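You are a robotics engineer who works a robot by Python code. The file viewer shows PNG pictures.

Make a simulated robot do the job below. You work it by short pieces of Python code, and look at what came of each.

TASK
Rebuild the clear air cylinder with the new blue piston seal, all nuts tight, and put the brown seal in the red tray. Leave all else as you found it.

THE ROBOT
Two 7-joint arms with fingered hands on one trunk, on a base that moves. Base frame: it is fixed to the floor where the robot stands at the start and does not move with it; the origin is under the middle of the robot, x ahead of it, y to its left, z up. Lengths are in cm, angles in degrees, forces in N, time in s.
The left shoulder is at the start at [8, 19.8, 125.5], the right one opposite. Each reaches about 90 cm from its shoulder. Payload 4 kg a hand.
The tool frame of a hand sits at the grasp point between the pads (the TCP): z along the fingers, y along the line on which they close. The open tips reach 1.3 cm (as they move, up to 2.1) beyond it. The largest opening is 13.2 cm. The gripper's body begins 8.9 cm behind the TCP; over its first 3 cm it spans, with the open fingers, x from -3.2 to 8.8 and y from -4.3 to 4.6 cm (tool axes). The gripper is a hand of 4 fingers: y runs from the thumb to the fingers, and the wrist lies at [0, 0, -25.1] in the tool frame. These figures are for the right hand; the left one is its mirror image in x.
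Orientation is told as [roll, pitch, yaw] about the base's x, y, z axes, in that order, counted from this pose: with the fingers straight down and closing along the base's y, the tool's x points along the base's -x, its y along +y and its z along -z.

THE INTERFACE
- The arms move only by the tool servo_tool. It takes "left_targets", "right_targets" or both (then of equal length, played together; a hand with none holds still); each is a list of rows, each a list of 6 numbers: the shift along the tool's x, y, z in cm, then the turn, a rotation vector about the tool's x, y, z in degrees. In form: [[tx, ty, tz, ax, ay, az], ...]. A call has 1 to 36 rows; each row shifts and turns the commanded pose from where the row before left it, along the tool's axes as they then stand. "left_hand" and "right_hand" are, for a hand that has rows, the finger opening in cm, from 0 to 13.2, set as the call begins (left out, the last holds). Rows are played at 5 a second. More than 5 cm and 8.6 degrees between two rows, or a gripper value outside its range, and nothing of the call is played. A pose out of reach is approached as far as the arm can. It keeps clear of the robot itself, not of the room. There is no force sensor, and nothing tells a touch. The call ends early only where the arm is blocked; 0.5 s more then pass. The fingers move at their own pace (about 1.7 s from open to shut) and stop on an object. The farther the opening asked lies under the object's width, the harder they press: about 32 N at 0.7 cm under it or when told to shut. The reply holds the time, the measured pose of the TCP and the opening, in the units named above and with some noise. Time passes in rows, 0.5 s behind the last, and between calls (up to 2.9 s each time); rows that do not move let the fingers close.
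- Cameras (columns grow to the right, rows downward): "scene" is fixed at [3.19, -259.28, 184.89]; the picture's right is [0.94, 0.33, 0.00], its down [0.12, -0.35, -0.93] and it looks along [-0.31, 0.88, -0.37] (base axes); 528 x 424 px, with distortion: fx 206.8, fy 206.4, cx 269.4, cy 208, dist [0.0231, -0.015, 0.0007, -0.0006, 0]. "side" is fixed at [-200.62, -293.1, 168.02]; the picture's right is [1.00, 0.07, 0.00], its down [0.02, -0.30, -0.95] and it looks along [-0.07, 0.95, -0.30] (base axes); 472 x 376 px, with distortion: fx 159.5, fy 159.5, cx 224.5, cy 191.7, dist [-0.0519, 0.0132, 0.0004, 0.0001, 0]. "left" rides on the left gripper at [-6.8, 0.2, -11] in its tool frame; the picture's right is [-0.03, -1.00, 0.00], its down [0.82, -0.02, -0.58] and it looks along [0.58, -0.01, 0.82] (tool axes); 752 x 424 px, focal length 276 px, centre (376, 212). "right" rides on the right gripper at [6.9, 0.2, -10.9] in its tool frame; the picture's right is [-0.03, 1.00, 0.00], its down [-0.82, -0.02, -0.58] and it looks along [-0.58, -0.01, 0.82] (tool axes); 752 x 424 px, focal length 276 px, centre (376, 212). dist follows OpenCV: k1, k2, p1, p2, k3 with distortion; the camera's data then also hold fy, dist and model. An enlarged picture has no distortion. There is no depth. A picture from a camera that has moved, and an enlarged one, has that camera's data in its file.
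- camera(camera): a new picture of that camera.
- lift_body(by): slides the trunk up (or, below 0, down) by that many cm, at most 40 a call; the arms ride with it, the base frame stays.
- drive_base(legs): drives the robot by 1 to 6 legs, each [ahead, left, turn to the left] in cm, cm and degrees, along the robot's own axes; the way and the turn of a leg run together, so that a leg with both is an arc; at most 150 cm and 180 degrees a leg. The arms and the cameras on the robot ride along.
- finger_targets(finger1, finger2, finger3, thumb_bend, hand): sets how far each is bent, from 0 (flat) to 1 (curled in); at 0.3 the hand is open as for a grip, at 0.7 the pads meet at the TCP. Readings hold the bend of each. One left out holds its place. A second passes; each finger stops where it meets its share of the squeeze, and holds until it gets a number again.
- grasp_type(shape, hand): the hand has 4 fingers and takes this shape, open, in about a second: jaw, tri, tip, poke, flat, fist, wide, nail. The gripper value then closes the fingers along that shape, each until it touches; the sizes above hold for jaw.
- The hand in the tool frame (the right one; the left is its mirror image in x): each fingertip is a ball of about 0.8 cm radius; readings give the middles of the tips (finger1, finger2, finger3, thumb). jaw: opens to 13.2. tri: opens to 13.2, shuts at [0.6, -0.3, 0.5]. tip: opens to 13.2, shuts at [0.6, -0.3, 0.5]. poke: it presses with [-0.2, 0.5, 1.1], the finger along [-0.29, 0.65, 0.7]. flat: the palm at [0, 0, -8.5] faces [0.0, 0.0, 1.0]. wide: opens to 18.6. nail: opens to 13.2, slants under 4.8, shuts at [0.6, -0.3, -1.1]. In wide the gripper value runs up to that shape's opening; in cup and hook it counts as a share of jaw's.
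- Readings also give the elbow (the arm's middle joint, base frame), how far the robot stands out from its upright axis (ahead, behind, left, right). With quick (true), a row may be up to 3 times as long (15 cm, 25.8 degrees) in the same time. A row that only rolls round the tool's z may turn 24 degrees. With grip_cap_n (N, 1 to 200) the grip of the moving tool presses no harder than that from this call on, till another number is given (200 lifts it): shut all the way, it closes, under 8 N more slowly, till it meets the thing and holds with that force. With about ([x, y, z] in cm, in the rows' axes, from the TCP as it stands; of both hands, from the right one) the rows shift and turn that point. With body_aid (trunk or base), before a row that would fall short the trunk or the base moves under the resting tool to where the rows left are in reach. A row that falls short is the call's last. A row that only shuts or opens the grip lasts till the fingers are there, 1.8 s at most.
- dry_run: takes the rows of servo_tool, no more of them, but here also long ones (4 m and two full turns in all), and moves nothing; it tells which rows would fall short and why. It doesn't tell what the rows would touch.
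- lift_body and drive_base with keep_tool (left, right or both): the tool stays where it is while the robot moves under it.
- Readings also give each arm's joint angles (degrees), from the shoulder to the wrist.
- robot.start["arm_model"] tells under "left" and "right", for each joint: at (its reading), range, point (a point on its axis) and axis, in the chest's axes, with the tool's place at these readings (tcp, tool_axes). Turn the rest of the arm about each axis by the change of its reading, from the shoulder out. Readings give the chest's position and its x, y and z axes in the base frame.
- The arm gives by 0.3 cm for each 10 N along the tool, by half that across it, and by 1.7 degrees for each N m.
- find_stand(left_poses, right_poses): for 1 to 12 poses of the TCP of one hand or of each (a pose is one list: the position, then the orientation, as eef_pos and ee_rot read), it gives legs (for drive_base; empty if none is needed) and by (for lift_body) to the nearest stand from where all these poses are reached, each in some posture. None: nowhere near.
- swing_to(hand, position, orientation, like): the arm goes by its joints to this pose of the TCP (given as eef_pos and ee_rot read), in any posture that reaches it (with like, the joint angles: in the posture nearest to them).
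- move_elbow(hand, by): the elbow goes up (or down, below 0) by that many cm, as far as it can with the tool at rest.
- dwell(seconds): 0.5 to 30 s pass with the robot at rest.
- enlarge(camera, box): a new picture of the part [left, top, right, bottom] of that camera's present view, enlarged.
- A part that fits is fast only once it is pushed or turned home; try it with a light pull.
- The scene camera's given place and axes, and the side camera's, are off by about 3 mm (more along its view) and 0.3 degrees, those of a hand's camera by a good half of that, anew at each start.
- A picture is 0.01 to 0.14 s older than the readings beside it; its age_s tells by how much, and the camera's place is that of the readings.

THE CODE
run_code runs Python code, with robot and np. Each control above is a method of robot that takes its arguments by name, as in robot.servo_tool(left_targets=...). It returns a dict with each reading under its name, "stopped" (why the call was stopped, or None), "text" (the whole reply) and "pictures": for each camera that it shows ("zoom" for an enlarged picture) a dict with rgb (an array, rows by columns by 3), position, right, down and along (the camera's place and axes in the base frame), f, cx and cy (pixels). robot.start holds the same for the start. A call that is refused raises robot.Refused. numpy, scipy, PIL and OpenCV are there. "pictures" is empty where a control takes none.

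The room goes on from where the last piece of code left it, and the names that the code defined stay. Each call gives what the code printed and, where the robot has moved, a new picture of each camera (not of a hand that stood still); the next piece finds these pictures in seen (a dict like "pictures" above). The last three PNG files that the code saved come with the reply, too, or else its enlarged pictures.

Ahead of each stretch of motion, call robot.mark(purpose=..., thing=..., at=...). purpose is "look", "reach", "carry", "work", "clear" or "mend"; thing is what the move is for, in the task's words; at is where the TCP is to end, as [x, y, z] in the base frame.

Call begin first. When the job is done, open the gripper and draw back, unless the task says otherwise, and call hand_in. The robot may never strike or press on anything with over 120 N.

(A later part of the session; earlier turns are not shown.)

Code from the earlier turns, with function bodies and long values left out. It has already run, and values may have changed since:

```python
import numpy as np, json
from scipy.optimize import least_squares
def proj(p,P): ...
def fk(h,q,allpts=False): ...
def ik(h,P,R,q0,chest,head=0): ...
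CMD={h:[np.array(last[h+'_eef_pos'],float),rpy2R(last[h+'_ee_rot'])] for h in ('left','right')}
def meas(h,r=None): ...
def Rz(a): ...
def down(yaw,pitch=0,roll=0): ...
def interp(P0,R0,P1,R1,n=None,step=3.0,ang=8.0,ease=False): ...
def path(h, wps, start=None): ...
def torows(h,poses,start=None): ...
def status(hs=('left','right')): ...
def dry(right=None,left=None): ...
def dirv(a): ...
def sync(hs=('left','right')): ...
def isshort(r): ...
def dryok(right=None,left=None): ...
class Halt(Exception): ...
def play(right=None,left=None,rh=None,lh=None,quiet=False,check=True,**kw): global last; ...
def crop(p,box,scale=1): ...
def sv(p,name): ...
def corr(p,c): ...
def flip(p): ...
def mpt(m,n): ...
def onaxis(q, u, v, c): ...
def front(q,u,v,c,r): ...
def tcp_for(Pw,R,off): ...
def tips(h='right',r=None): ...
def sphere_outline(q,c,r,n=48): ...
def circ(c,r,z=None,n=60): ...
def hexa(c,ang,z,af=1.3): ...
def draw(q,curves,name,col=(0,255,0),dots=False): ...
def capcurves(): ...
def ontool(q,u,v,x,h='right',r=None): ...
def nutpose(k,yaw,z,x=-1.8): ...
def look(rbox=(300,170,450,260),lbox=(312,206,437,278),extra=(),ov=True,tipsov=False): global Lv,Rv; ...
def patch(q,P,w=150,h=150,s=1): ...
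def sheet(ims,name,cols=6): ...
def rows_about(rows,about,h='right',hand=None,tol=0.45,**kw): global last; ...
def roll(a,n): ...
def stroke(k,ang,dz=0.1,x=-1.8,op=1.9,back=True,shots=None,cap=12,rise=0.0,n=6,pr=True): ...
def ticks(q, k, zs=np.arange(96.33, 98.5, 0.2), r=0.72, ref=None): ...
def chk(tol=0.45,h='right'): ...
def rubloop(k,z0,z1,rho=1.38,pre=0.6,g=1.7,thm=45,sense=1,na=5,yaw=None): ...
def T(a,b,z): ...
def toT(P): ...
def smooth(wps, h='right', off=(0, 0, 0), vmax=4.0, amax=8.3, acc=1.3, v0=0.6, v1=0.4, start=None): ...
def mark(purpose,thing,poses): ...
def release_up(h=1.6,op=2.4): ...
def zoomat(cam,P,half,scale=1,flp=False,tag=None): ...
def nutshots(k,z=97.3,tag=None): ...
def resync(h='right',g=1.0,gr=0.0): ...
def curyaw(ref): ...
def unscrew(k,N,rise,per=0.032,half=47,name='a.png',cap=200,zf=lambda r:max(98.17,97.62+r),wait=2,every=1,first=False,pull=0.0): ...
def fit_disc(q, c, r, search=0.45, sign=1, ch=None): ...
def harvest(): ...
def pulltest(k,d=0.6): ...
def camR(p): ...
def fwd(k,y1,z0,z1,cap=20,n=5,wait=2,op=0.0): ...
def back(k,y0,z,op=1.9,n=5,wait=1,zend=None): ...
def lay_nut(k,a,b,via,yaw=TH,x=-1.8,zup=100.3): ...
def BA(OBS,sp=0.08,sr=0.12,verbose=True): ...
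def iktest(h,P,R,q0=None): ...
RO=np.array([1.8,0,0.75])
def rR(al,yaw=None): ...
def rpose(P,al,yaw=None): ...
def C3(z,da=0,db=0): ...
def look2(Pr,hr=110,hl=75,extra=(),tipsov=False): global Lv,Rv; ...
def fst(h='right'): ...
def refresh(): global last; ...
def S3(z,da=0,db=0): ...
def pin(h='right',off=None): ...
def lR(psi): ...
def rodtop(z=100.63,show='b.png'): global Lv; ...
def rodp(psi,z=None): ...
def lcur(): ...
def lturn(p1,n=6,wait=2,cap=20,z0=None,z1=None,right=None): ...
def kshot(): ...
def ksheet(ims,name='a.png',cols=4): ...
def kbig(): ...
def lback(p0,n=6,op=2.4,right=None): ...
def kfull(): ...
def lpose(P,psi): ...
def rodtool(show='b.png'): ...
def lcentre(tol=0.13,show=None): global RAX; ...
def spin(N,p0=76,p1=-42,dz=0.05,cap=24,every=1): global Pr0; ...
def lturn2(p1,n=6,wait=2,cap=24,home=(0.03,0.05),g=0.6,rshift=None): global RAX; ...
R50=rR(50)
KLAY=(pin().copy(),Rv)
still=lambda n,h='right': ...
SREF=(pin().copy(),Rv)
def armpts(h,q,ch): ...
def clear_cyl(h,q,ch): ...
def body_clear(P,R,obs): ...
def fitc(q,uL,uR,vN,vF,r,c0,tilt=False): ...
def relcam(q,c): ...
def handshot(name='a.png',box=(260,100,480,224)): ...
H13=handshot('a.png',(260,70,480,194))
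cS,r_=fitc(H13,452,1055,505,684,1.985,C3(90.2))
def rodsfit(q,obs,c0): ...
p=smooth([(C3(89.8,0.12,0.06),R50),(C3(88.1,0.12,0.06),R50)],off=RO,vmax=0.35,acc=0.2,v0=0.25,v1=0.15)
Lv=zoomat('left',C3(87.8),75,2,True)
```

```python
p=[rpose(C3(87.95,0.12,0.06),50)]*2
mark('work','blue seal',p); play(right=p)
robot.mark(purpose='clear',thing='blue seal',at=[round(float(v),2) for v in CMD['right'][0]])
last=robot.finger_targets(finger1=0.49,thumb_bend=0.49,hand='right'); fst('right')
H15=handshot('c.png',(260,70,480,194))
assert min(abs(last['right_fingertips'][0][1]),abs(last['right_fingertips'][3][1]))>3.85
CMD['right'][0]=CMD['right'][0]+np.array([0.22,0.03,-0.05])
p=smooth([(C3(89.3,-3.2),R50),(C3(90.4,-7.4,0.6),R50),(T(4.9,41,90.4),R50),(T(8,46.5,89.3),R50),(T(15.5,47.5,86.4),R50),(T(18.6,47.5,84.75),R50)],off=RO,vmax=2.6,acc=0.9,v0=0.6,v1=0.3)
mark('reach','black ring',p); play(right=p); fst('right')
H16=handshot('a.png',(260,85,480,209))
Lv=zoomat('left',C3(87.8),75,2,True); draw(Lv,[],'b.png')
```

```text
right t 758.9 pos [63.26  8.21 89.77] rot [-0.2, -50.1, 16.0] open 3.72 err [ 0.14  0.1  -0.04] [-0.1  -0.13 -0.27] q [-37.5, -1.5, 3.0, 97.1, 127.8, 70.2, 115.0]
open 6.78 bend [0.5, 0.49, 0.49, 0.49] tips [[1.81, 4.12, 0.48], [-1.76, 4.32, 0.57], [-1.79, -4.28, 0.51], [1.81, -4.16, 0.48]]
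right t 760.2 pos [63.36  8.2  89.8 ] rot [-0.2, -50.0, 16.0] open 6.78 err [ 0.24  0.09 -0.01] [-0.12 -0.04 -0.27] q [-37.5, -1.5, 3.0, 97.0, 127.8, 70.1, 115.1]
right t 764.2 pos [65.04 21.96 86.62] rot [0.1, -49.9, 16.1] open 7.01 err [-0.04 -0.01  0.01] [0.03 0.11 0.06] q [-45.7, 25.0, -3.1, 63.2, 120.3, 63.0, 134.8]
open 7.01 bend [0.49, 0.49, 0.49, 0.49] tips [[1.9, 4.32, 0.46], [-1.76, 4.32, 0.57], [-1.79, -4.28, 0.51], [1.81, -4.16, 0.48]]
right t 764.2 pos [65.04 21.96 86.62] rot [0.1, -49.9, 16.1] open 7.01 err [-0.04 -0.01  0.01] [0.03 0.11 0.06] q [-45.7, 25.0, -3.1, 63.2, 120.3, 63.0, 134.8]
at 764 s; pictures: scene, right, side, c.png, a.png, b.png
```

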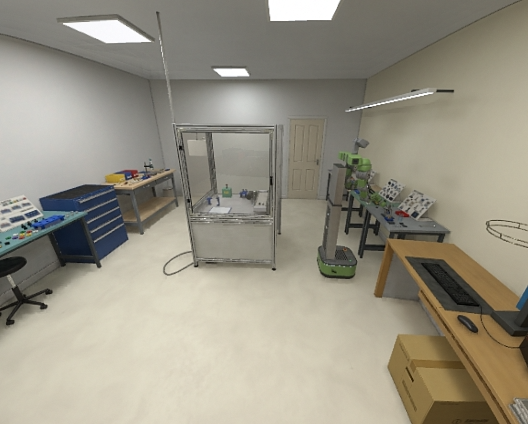

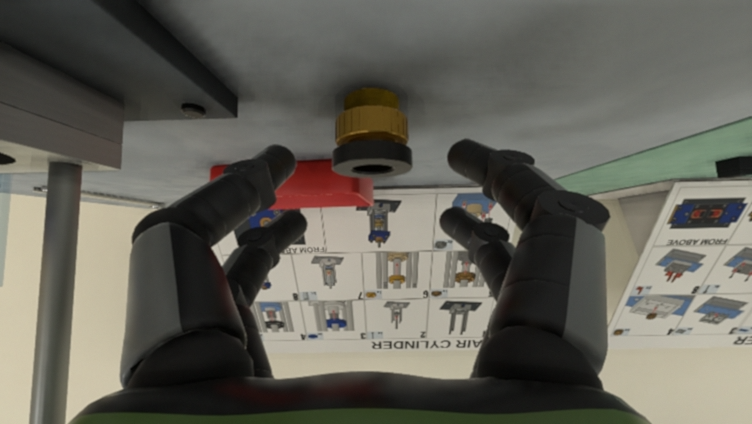

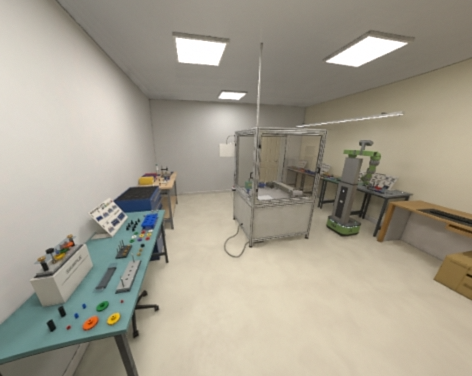

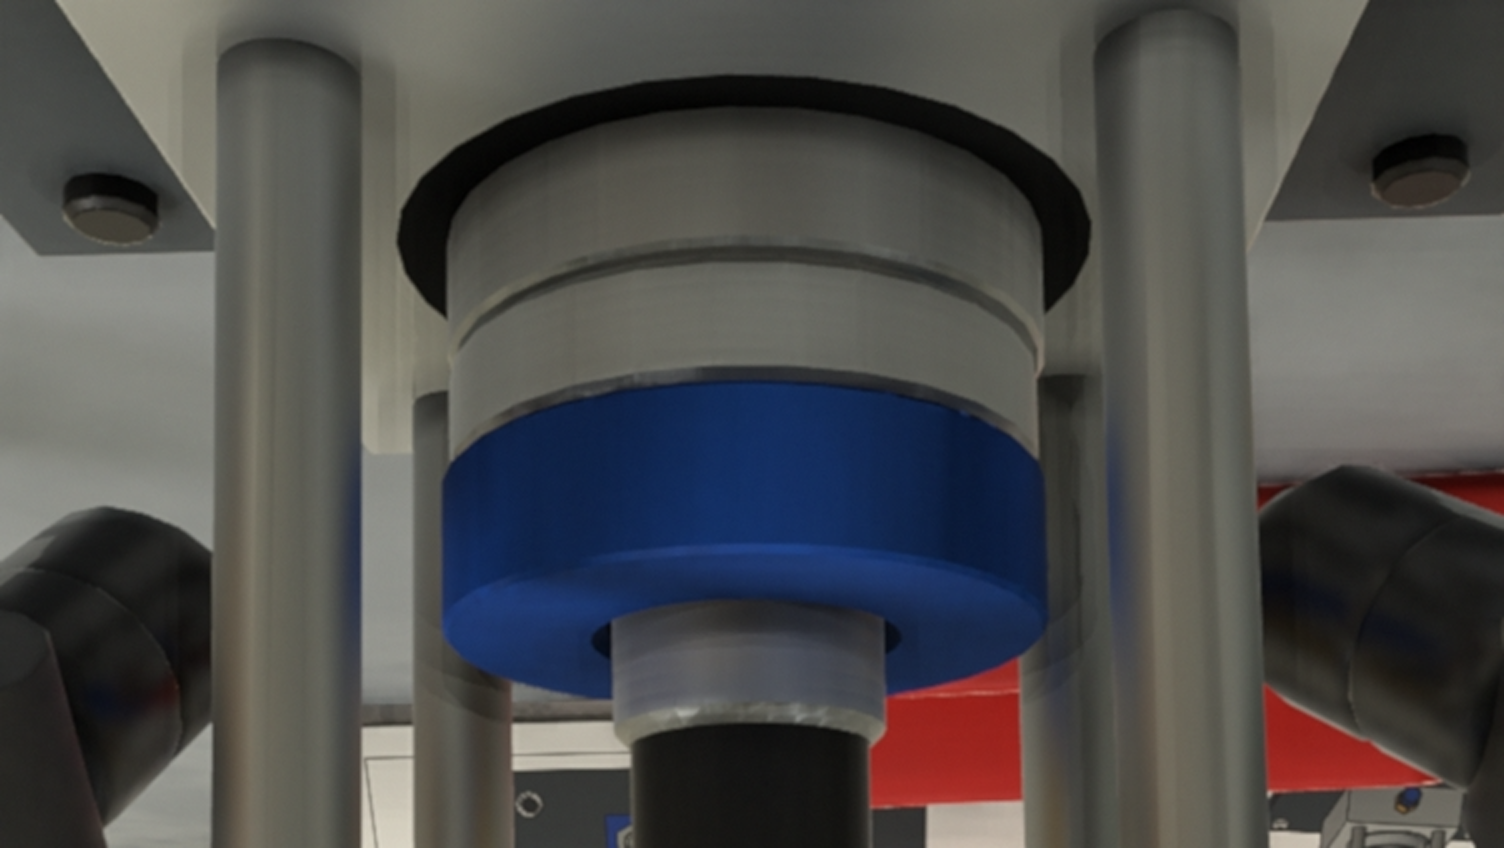

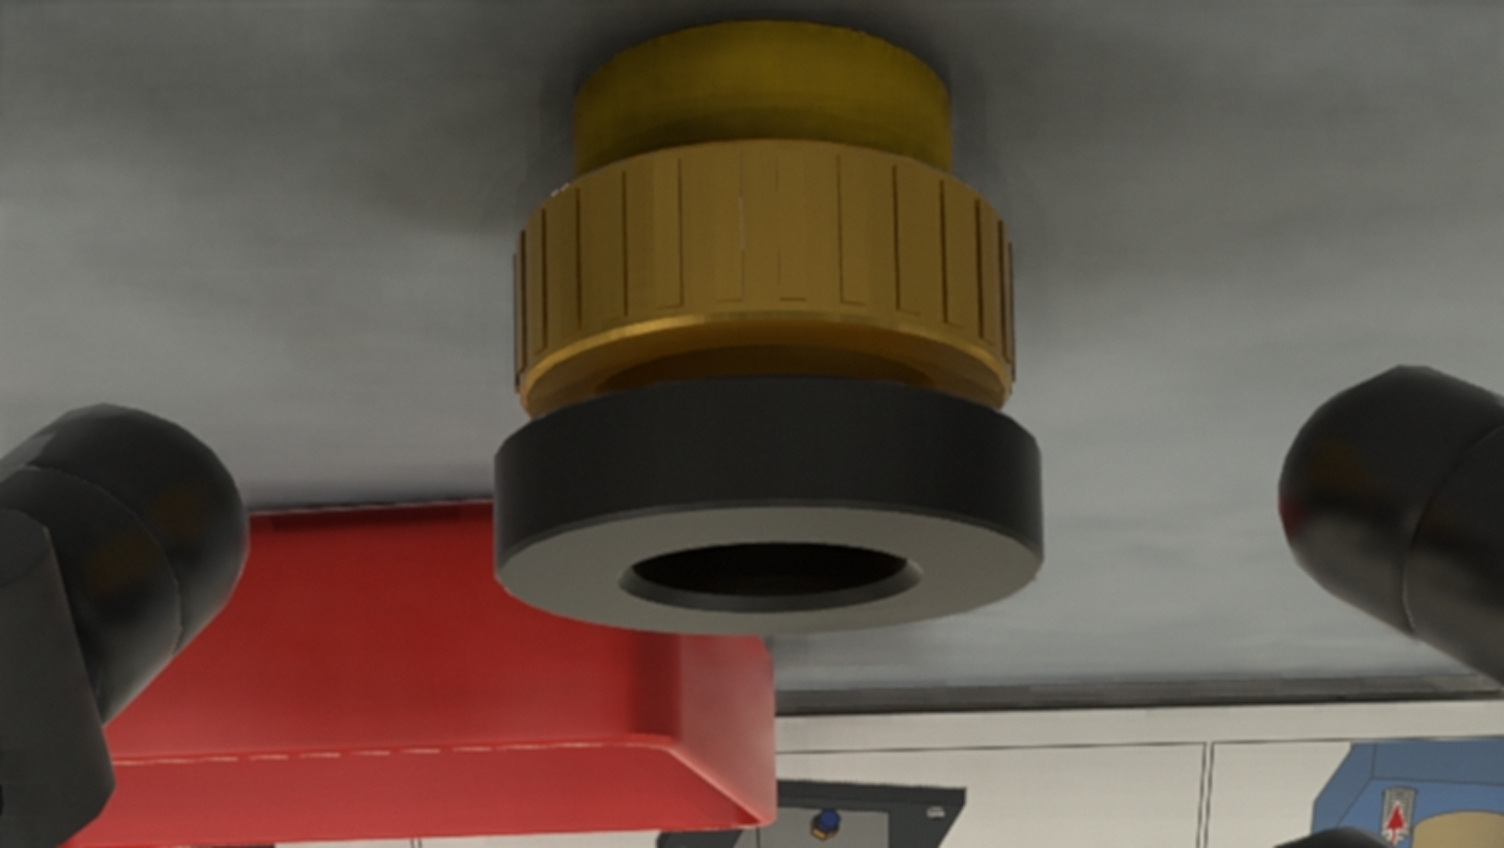

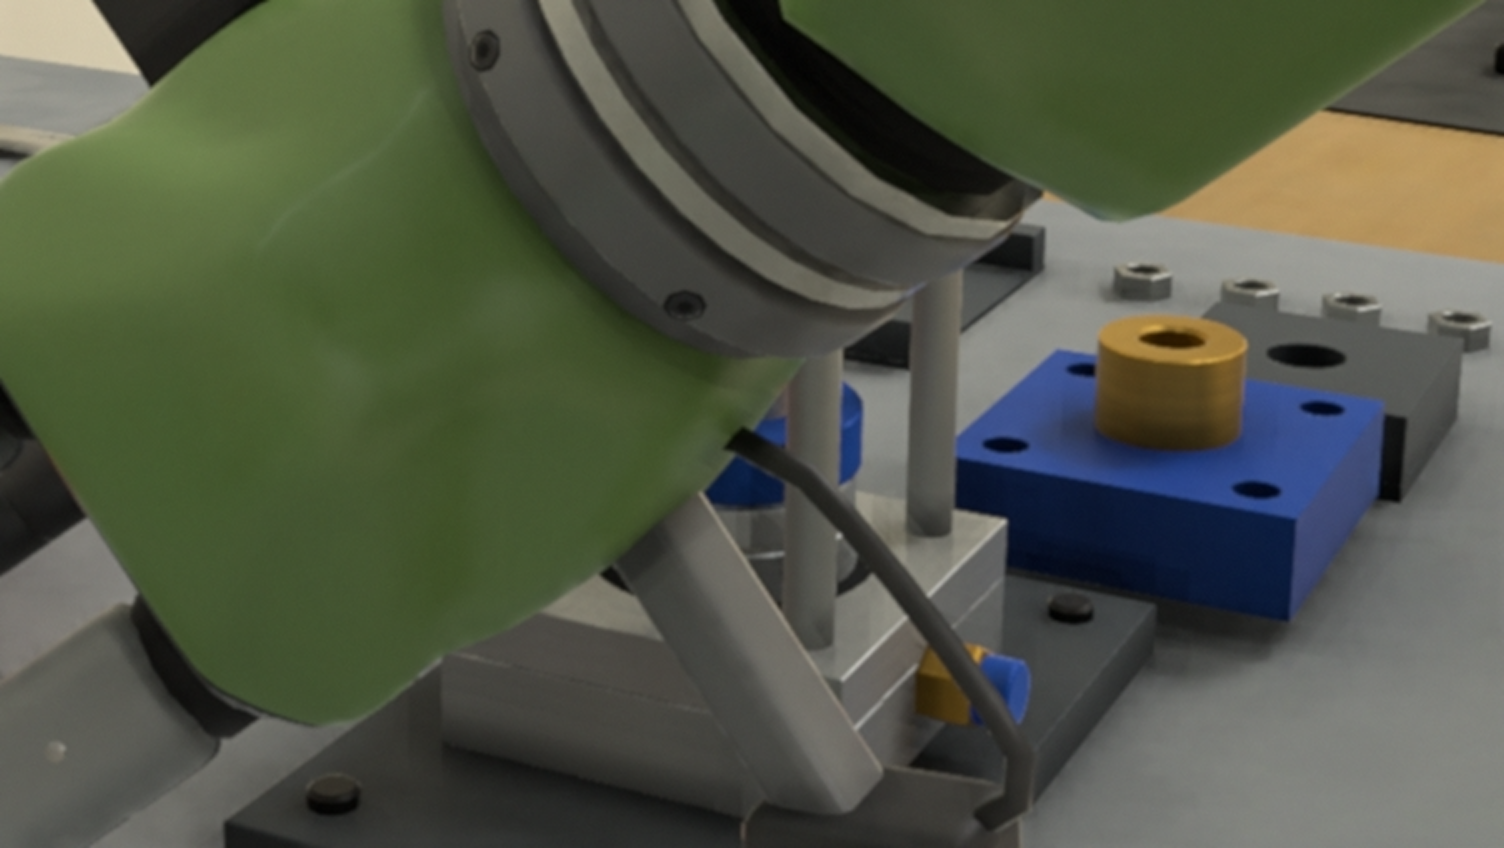

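```python
p=[rpose(T(18.6,47.52,84.83),50)]
mark('reach','black ring',p); play(right=p,quiet=True)
last=robot.finger_targets(finger1=0.603,thumb_bend=0.603,hand='right')
last=robot.dwell(seconds=0.5); fst('right')
H17=handshot('c.png',(260,85,480,209))
assert 3.3<last['right_opening']<3.7
p=smooth([(T(18.6,47.5,88),R50),(T(17.8,46.8,97),R50),(T(15.2,42.5,103),R50),(C3(103.3,0.5,1.8),R50),(C3(102.0,0.2,0.05),R50)],off=RO,vmax=2.6,acc=0.7,v0=0.4,v1=0.3)
mark('carry','black ring',p); play(right=p); fst('right')
H18=handshot('a.png',(260,85,480,209))
Lv=zoomat('left',C3(100),75,2,True); draw(Lv,[],'b.png')
```

```text
open 3.6 bend [0.59, 0.49, 0.49, 0.6] tips [[1.83, 2.54, 0.52], [-1.76, 4.32, 0.57], [-1.79, -4.28, 0.51], [1.84, -2.44, 0.66]]
right t 766.5 pos [65.14 22.11 86.68] rot [0.1, -49.9, 16.1] open 3.6 err [ 0.07  0.12 -0.01] [0.03 0.11 0.06] q [-45.7, 24.9, -3.0, 63.4, 120.4, 63.2, 134.6]
right t 770.0 pos [ 63.3    8.05 103.84] rot [0.1, -49.9, 16.1] open 3.44 err [ 0.1  -0.07 -0.02] [0.03 0.11 0.06] q [-37.2, -4.4, 19.2, 108.2, 122.8, 96.6, 91.6]
open 3.44 bend [0.59, 0.49, 0.49, 0.6] tips [[1.83, 2.54, 0.52], [-1.76, 4.32, 0.57], [-1.79, -4.28, 0.51], [1.83, -2.28, 0.58]]
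right t 770.0 pos [ 63.3    8.05 103.84] rot [0.1, -49.9, 16.1] open 3.44 err [ 0.1  -0.07 -0.02] [0.03 0.11 0.06] q [-37.2, -4.4, 19.2, 108.2, 122.8, 96.6, 91.6]
at 770 s; pictures: scene, right, side, c.png, a.png, b.png
```

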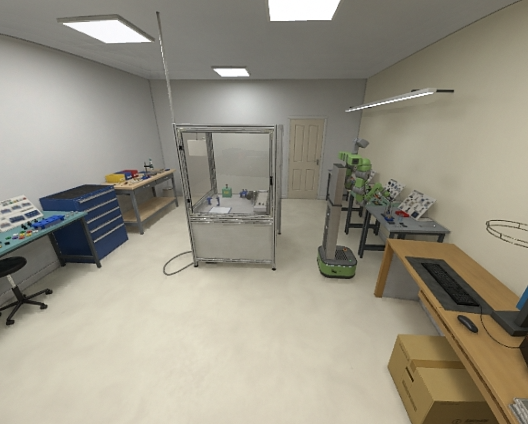

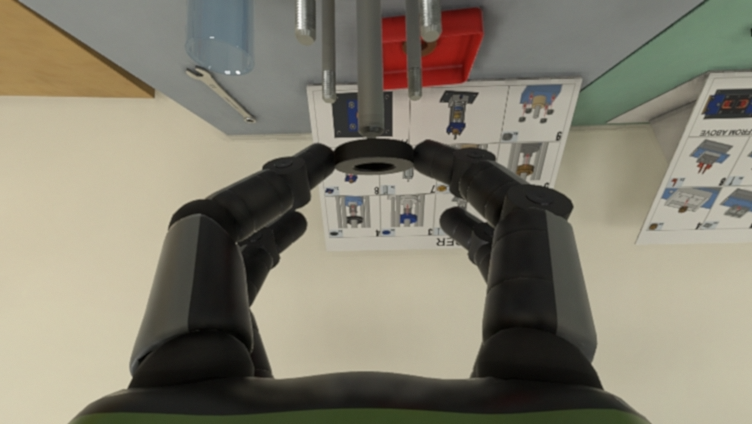

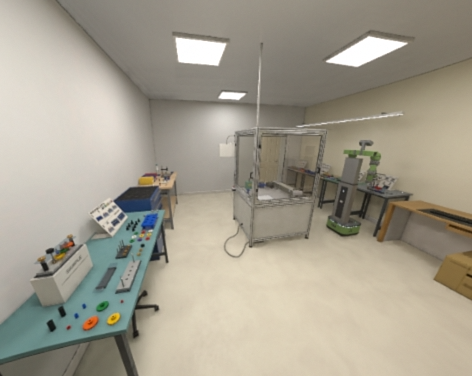

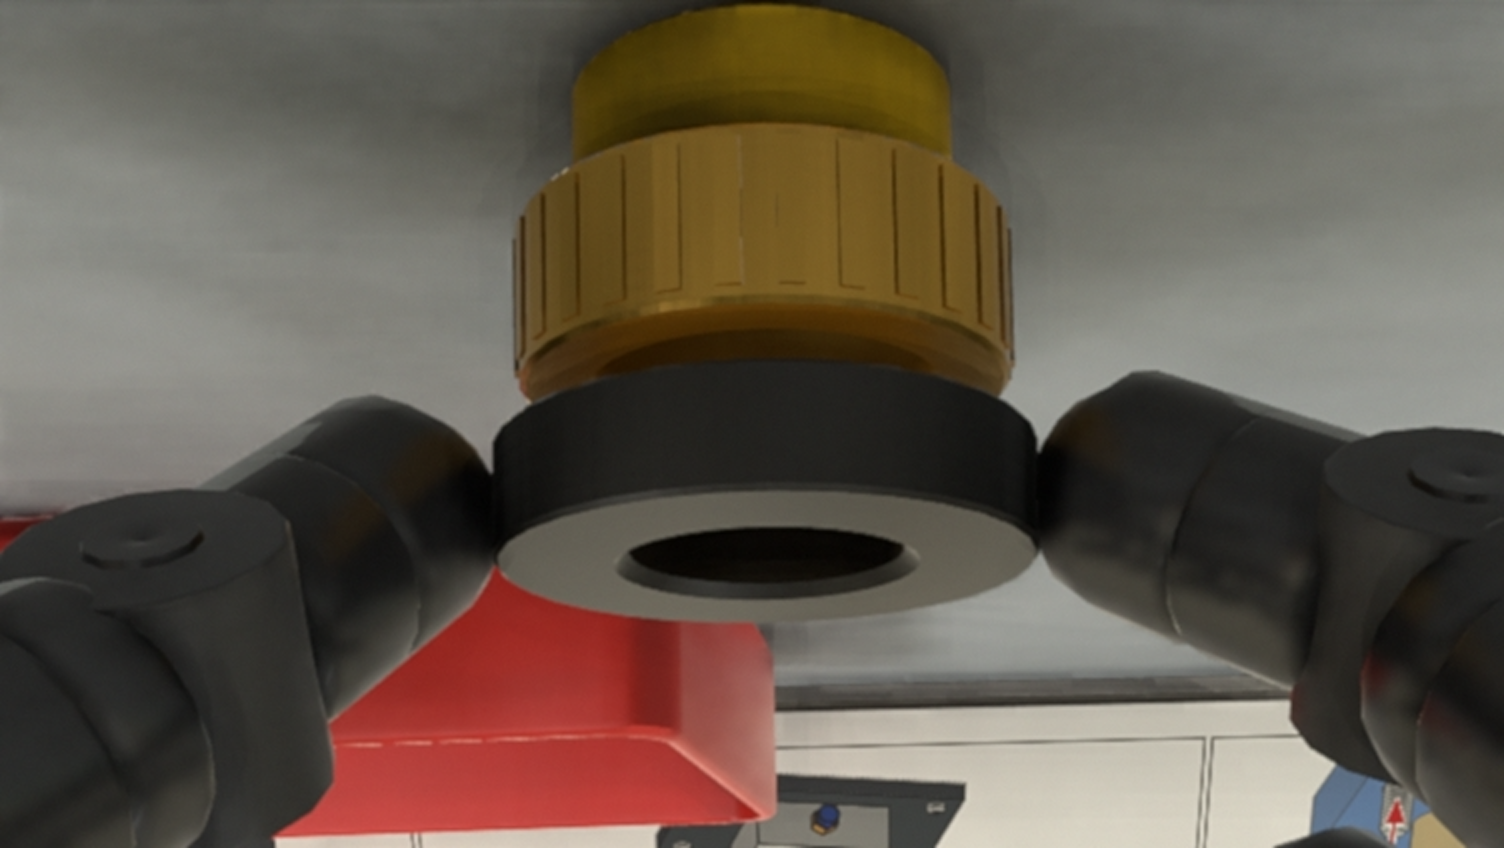

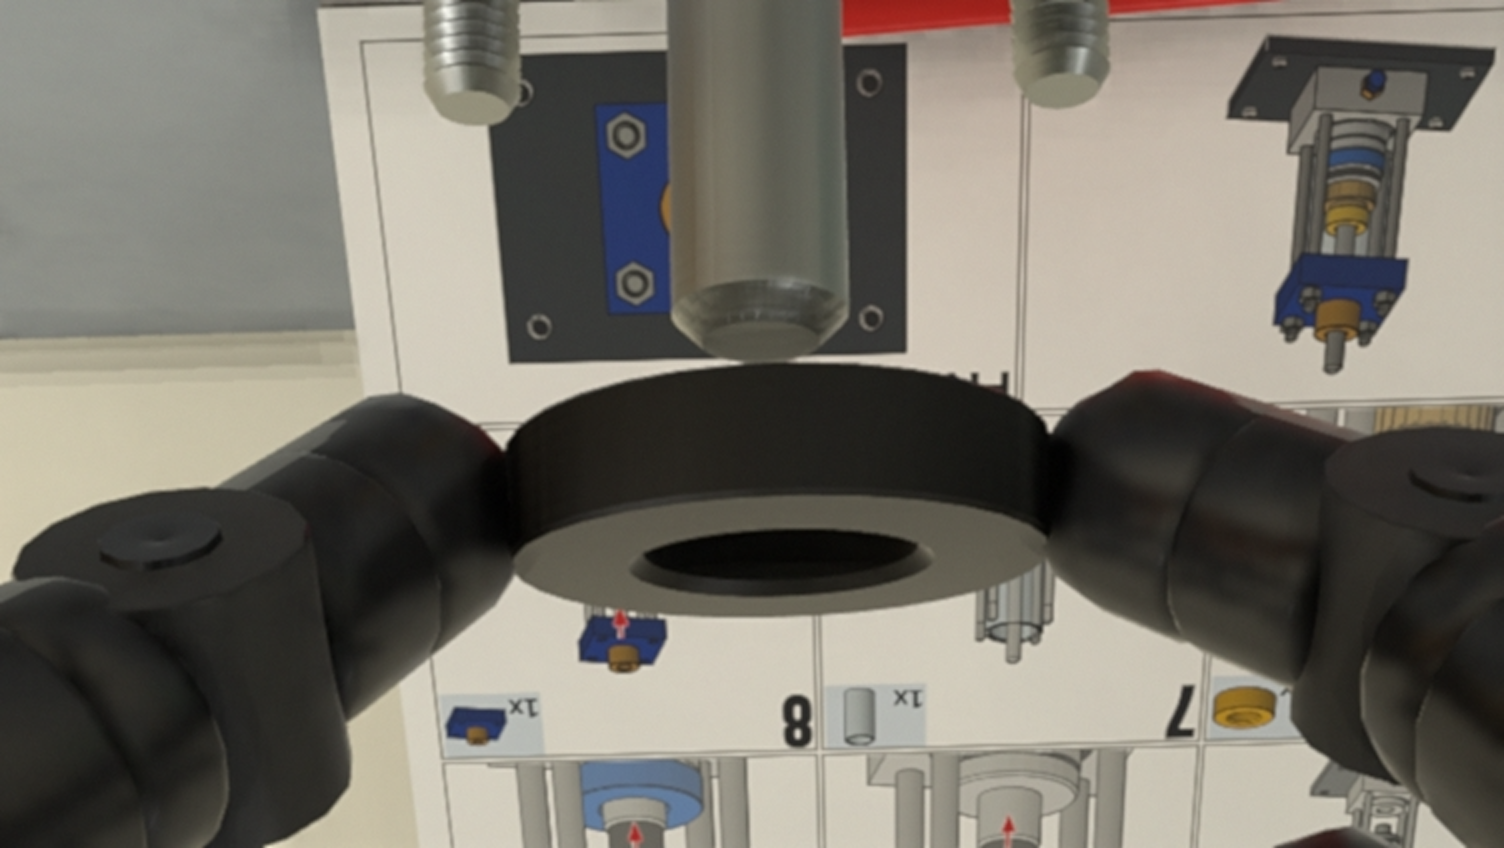

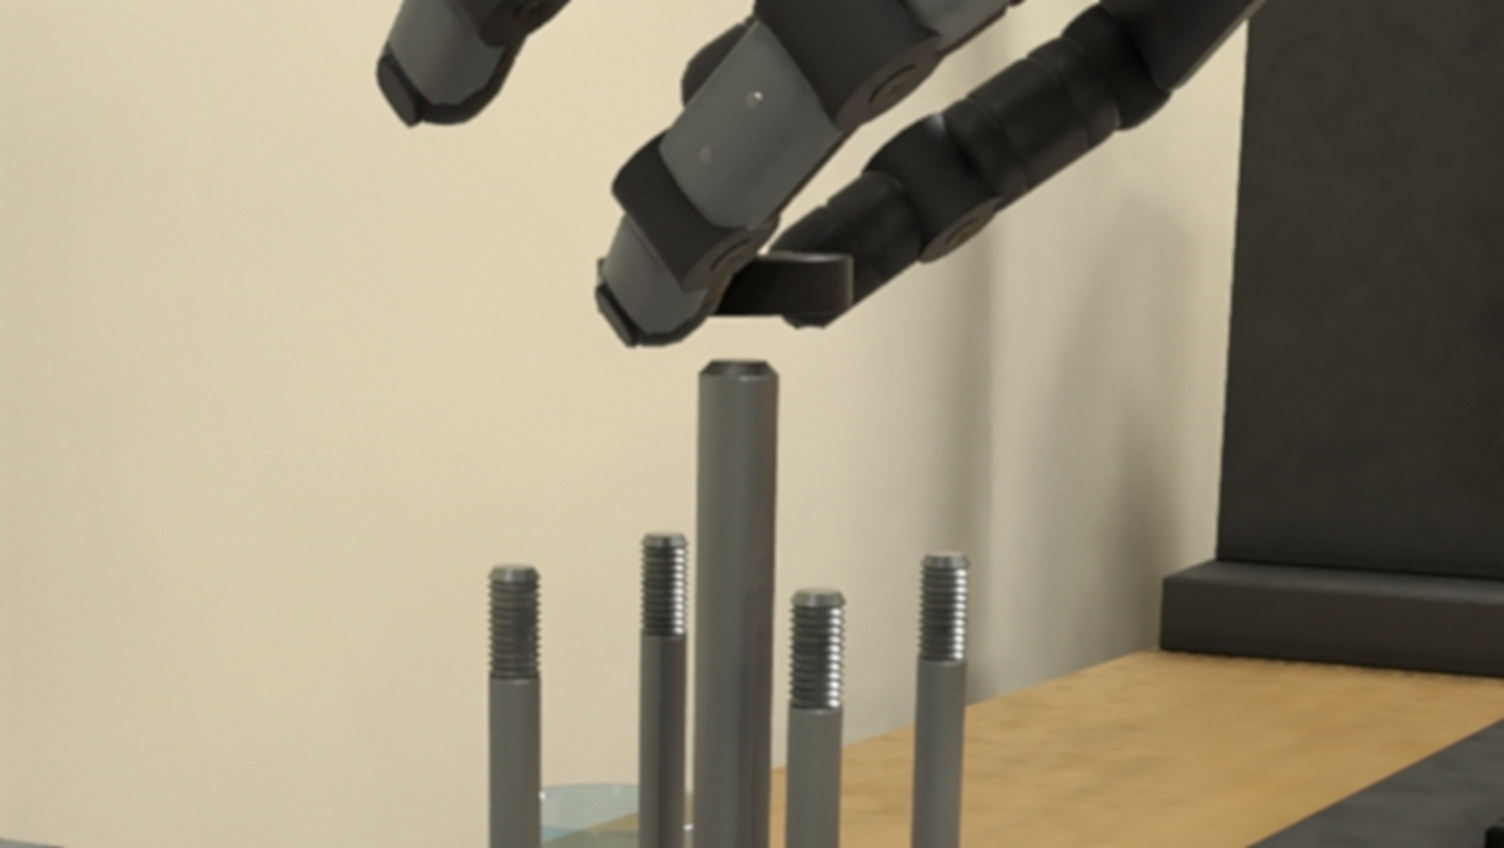

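```python
da,db=0.0,-0.07
p=smooth([(C3(101.6,da,db),R50),(C3(92,da,db),R50),(C3(90.1,da,db),R50)],off=RO,vmax=1.4,acc=0.35,v0=0.3,v1=0.35)
p+=smooth([(C3(88.58,da,db),R50)],off=RO,vmax=0.33,acc=0.2,v0=0.33,v1=0.15,start=p[-1])
mark('carry','black ring',p); play(right=p); fst('right')
H19=handshot('a.png',(260,70,480,194))
Lv=zoomat('left',C3(88.3),75,2,True); draw(Lv,[],'b.png')
```

```text
right t 774.0 pos [63.11  7.94 90.42] rot [0.1, -50.0, 16.2] open 3.44 err [ 0.07 -0.01 -0.02] [0.06 0.02 0.16] q [-37.3, -4.2, 6.9, 96.7, 128.3, 70.6, 113.9]
open 3.44 bend [0.59, 0.49, 0.49, 0.6] tips [[1.83, 2.54, 0.52], [-1.76, 4.32, 0.57], [-1.79, -4.28, 0.51], [1.83, -2.28, 0.58]]
right t 774.0 pos [63.11  7.94 90.42] rot [0.1, -50.0, 16.2] open 3.44 err [ 0.07 -0.01 -0.02] [0.06 0.02 0.16] q [-37.3, -4.2, 6.9, 96.7, 128.3, 70.6, 113.9]
at 774 s; pictures: scene, right, side, a.png, b.png
```

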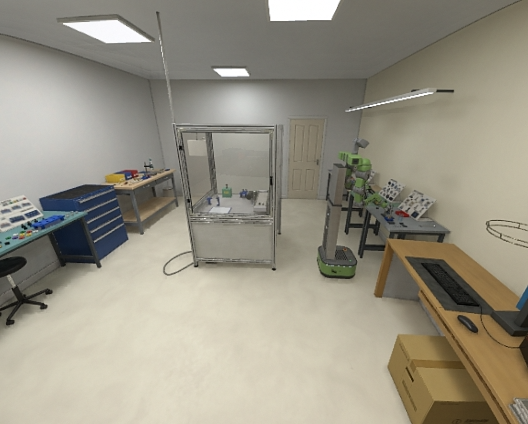

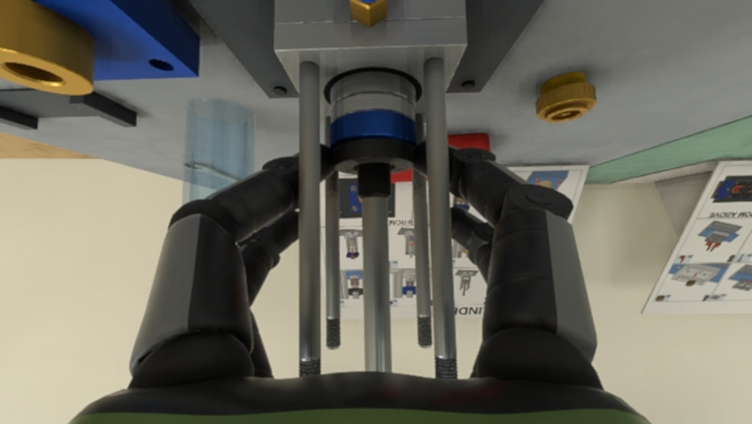

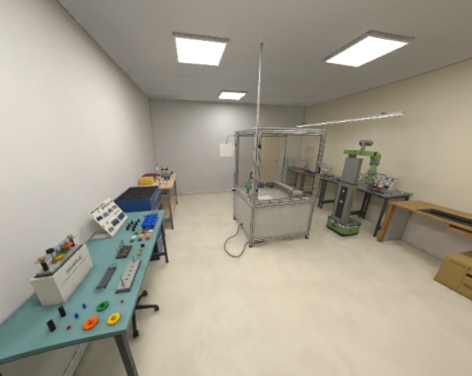

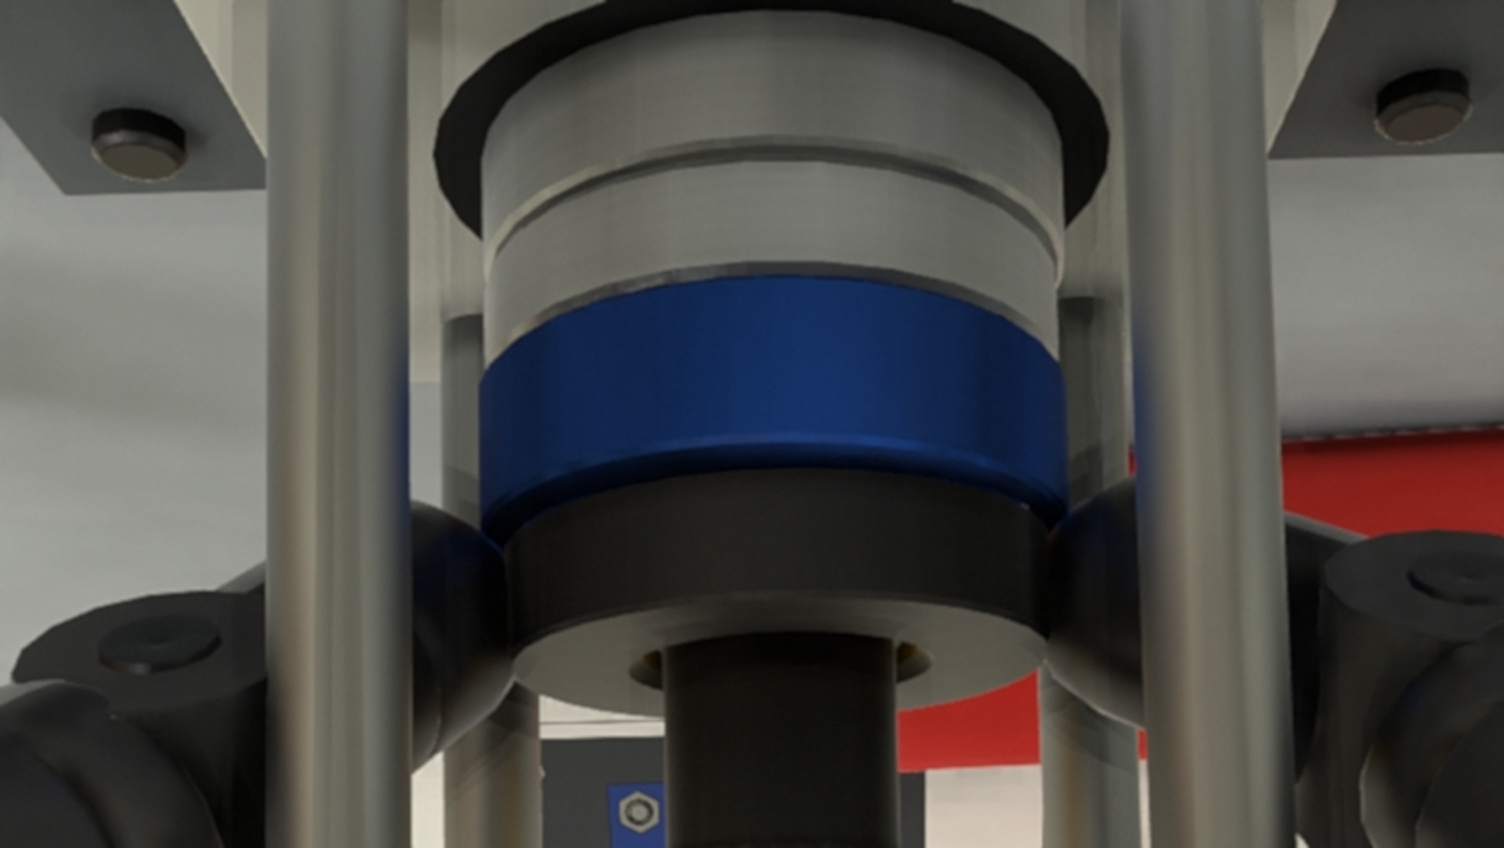

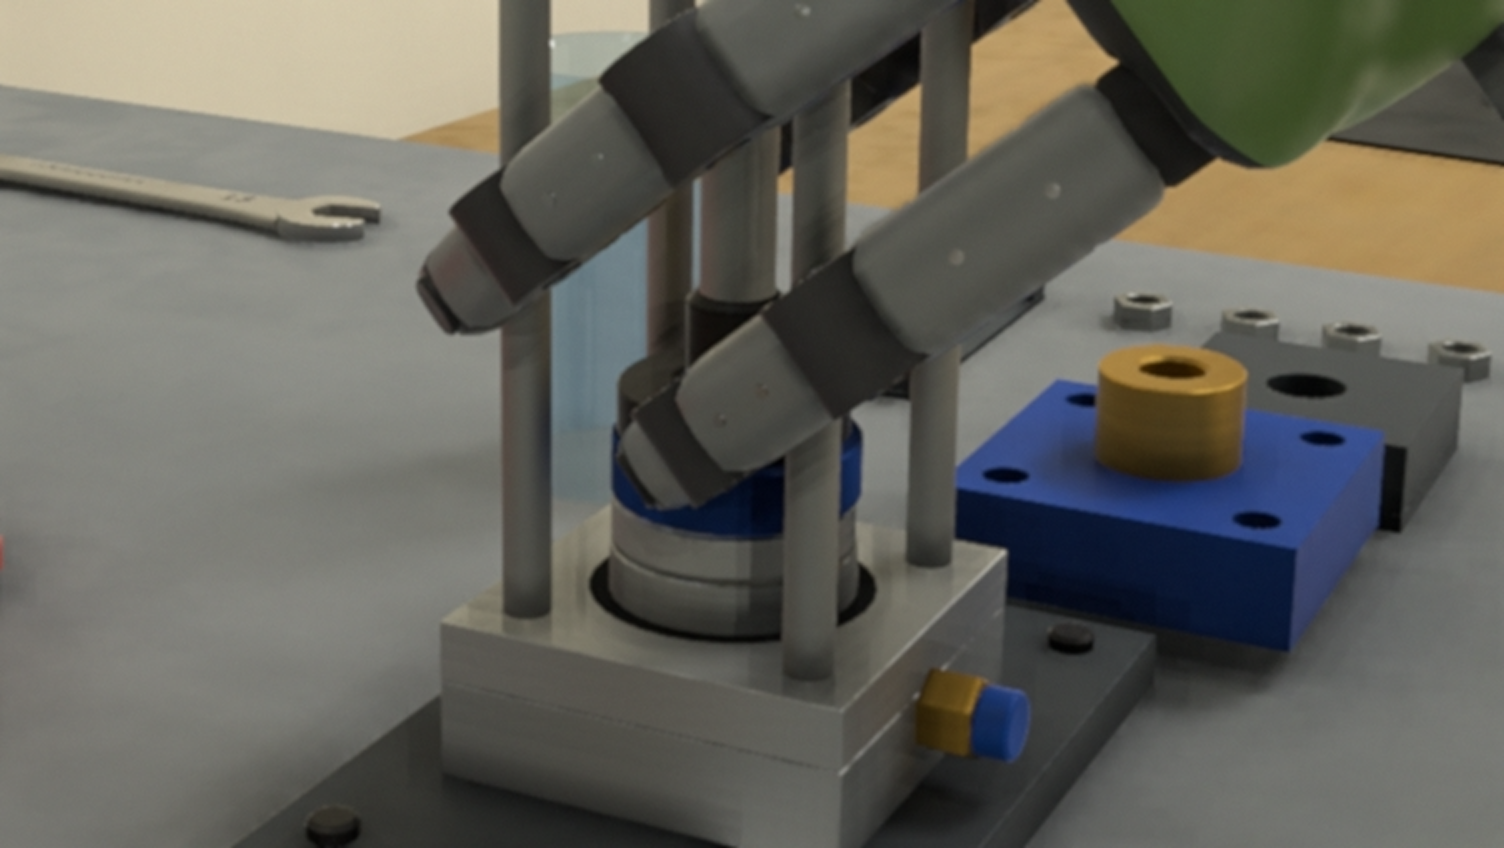

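```python
p=[rpose(C3(88.46,da,db),50)]*2
mark('work','black ring',p); play(right=p,quiet=True)
robot.mark(purpose='clear',thing='black ring',at=[round(float(v),2) for v in CMD['right'][0]])
last=robot.finger_targets(finger1=0.485,thumb_bend=0.49,hand='right'); fst('right')
H20=handshot('c.png',(260,70,480,194))
assert min(abs(last['right_fingertips'][0][1]),abs(last['right_fingertips'][3][1]))>3.85
p=smooth([(C3(89.7,-3.2),R50),(C3(90.4,-7.4,0.6),R50),(T(4.9,41,90.2),R50),(T(8,46.5,88.5),R50),(T(15.5,47.5,85.0),R50),(T(18.58,47.5,83.3),R50)],off=RO,vmax=2.6,acc=0.9,v0=0.6,v1=0.3)
mark('reach','knurled nut',p); play(right=p); fst('right')
H21=handshot('a.png',(260,85,480,209))
draw(KLAY[1],[],'b.png')
```

```text
open 6.83 bend [0.5, 0.49, 0.49, 0.49] tips [[1.75, 4.14, 0.58], [-1.76, 4.32, 0.57], [-1.79, -4.28, 0.51], [1.79, -4.27, 0.46]]
right t 775.7 pos [63.16  7.99 90.29] rot [0.1, -49.9, 16.1] open 6.83 err [ 0.12  0.04 -0.03] [0.03 0.11 0.06] q [-37.4, -4.2, 6.8, 96.5, 128.2, 70.5, 114.2]
right t 779.3 pos [65.1  21.89 85.02] rot [0.1, -50.0, 16.1] open 7.21 err [ 0.04 -0.08 -0.14] [0.06 0.02 0.06] q [-45.6, 25.4, -2.4, 58.6, 119.5, 59.9, 138.7]
open 7.21 bend [0.48, 0.49, 0.49, 0.49] tips [[1.78, 4.51, 0.5], [-1.76, 4.32, 0.57], [-1.79, -4.28, 0.51], [1.79, -4.27, 0.46]]
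right t 779.3 pos [65.1  21.89 85.02] rot [0.1, -50.0, 16.1] open 7.21 err [ 0.04 -0.08 -0.14] [0.06 0.02 0.06] q [-45.6, 25.4, -2.4, 58.6, 119.5, 59.9, 138.7]
at 779 s; pictures: scene, right, side, c.png, a.png, b.png
```

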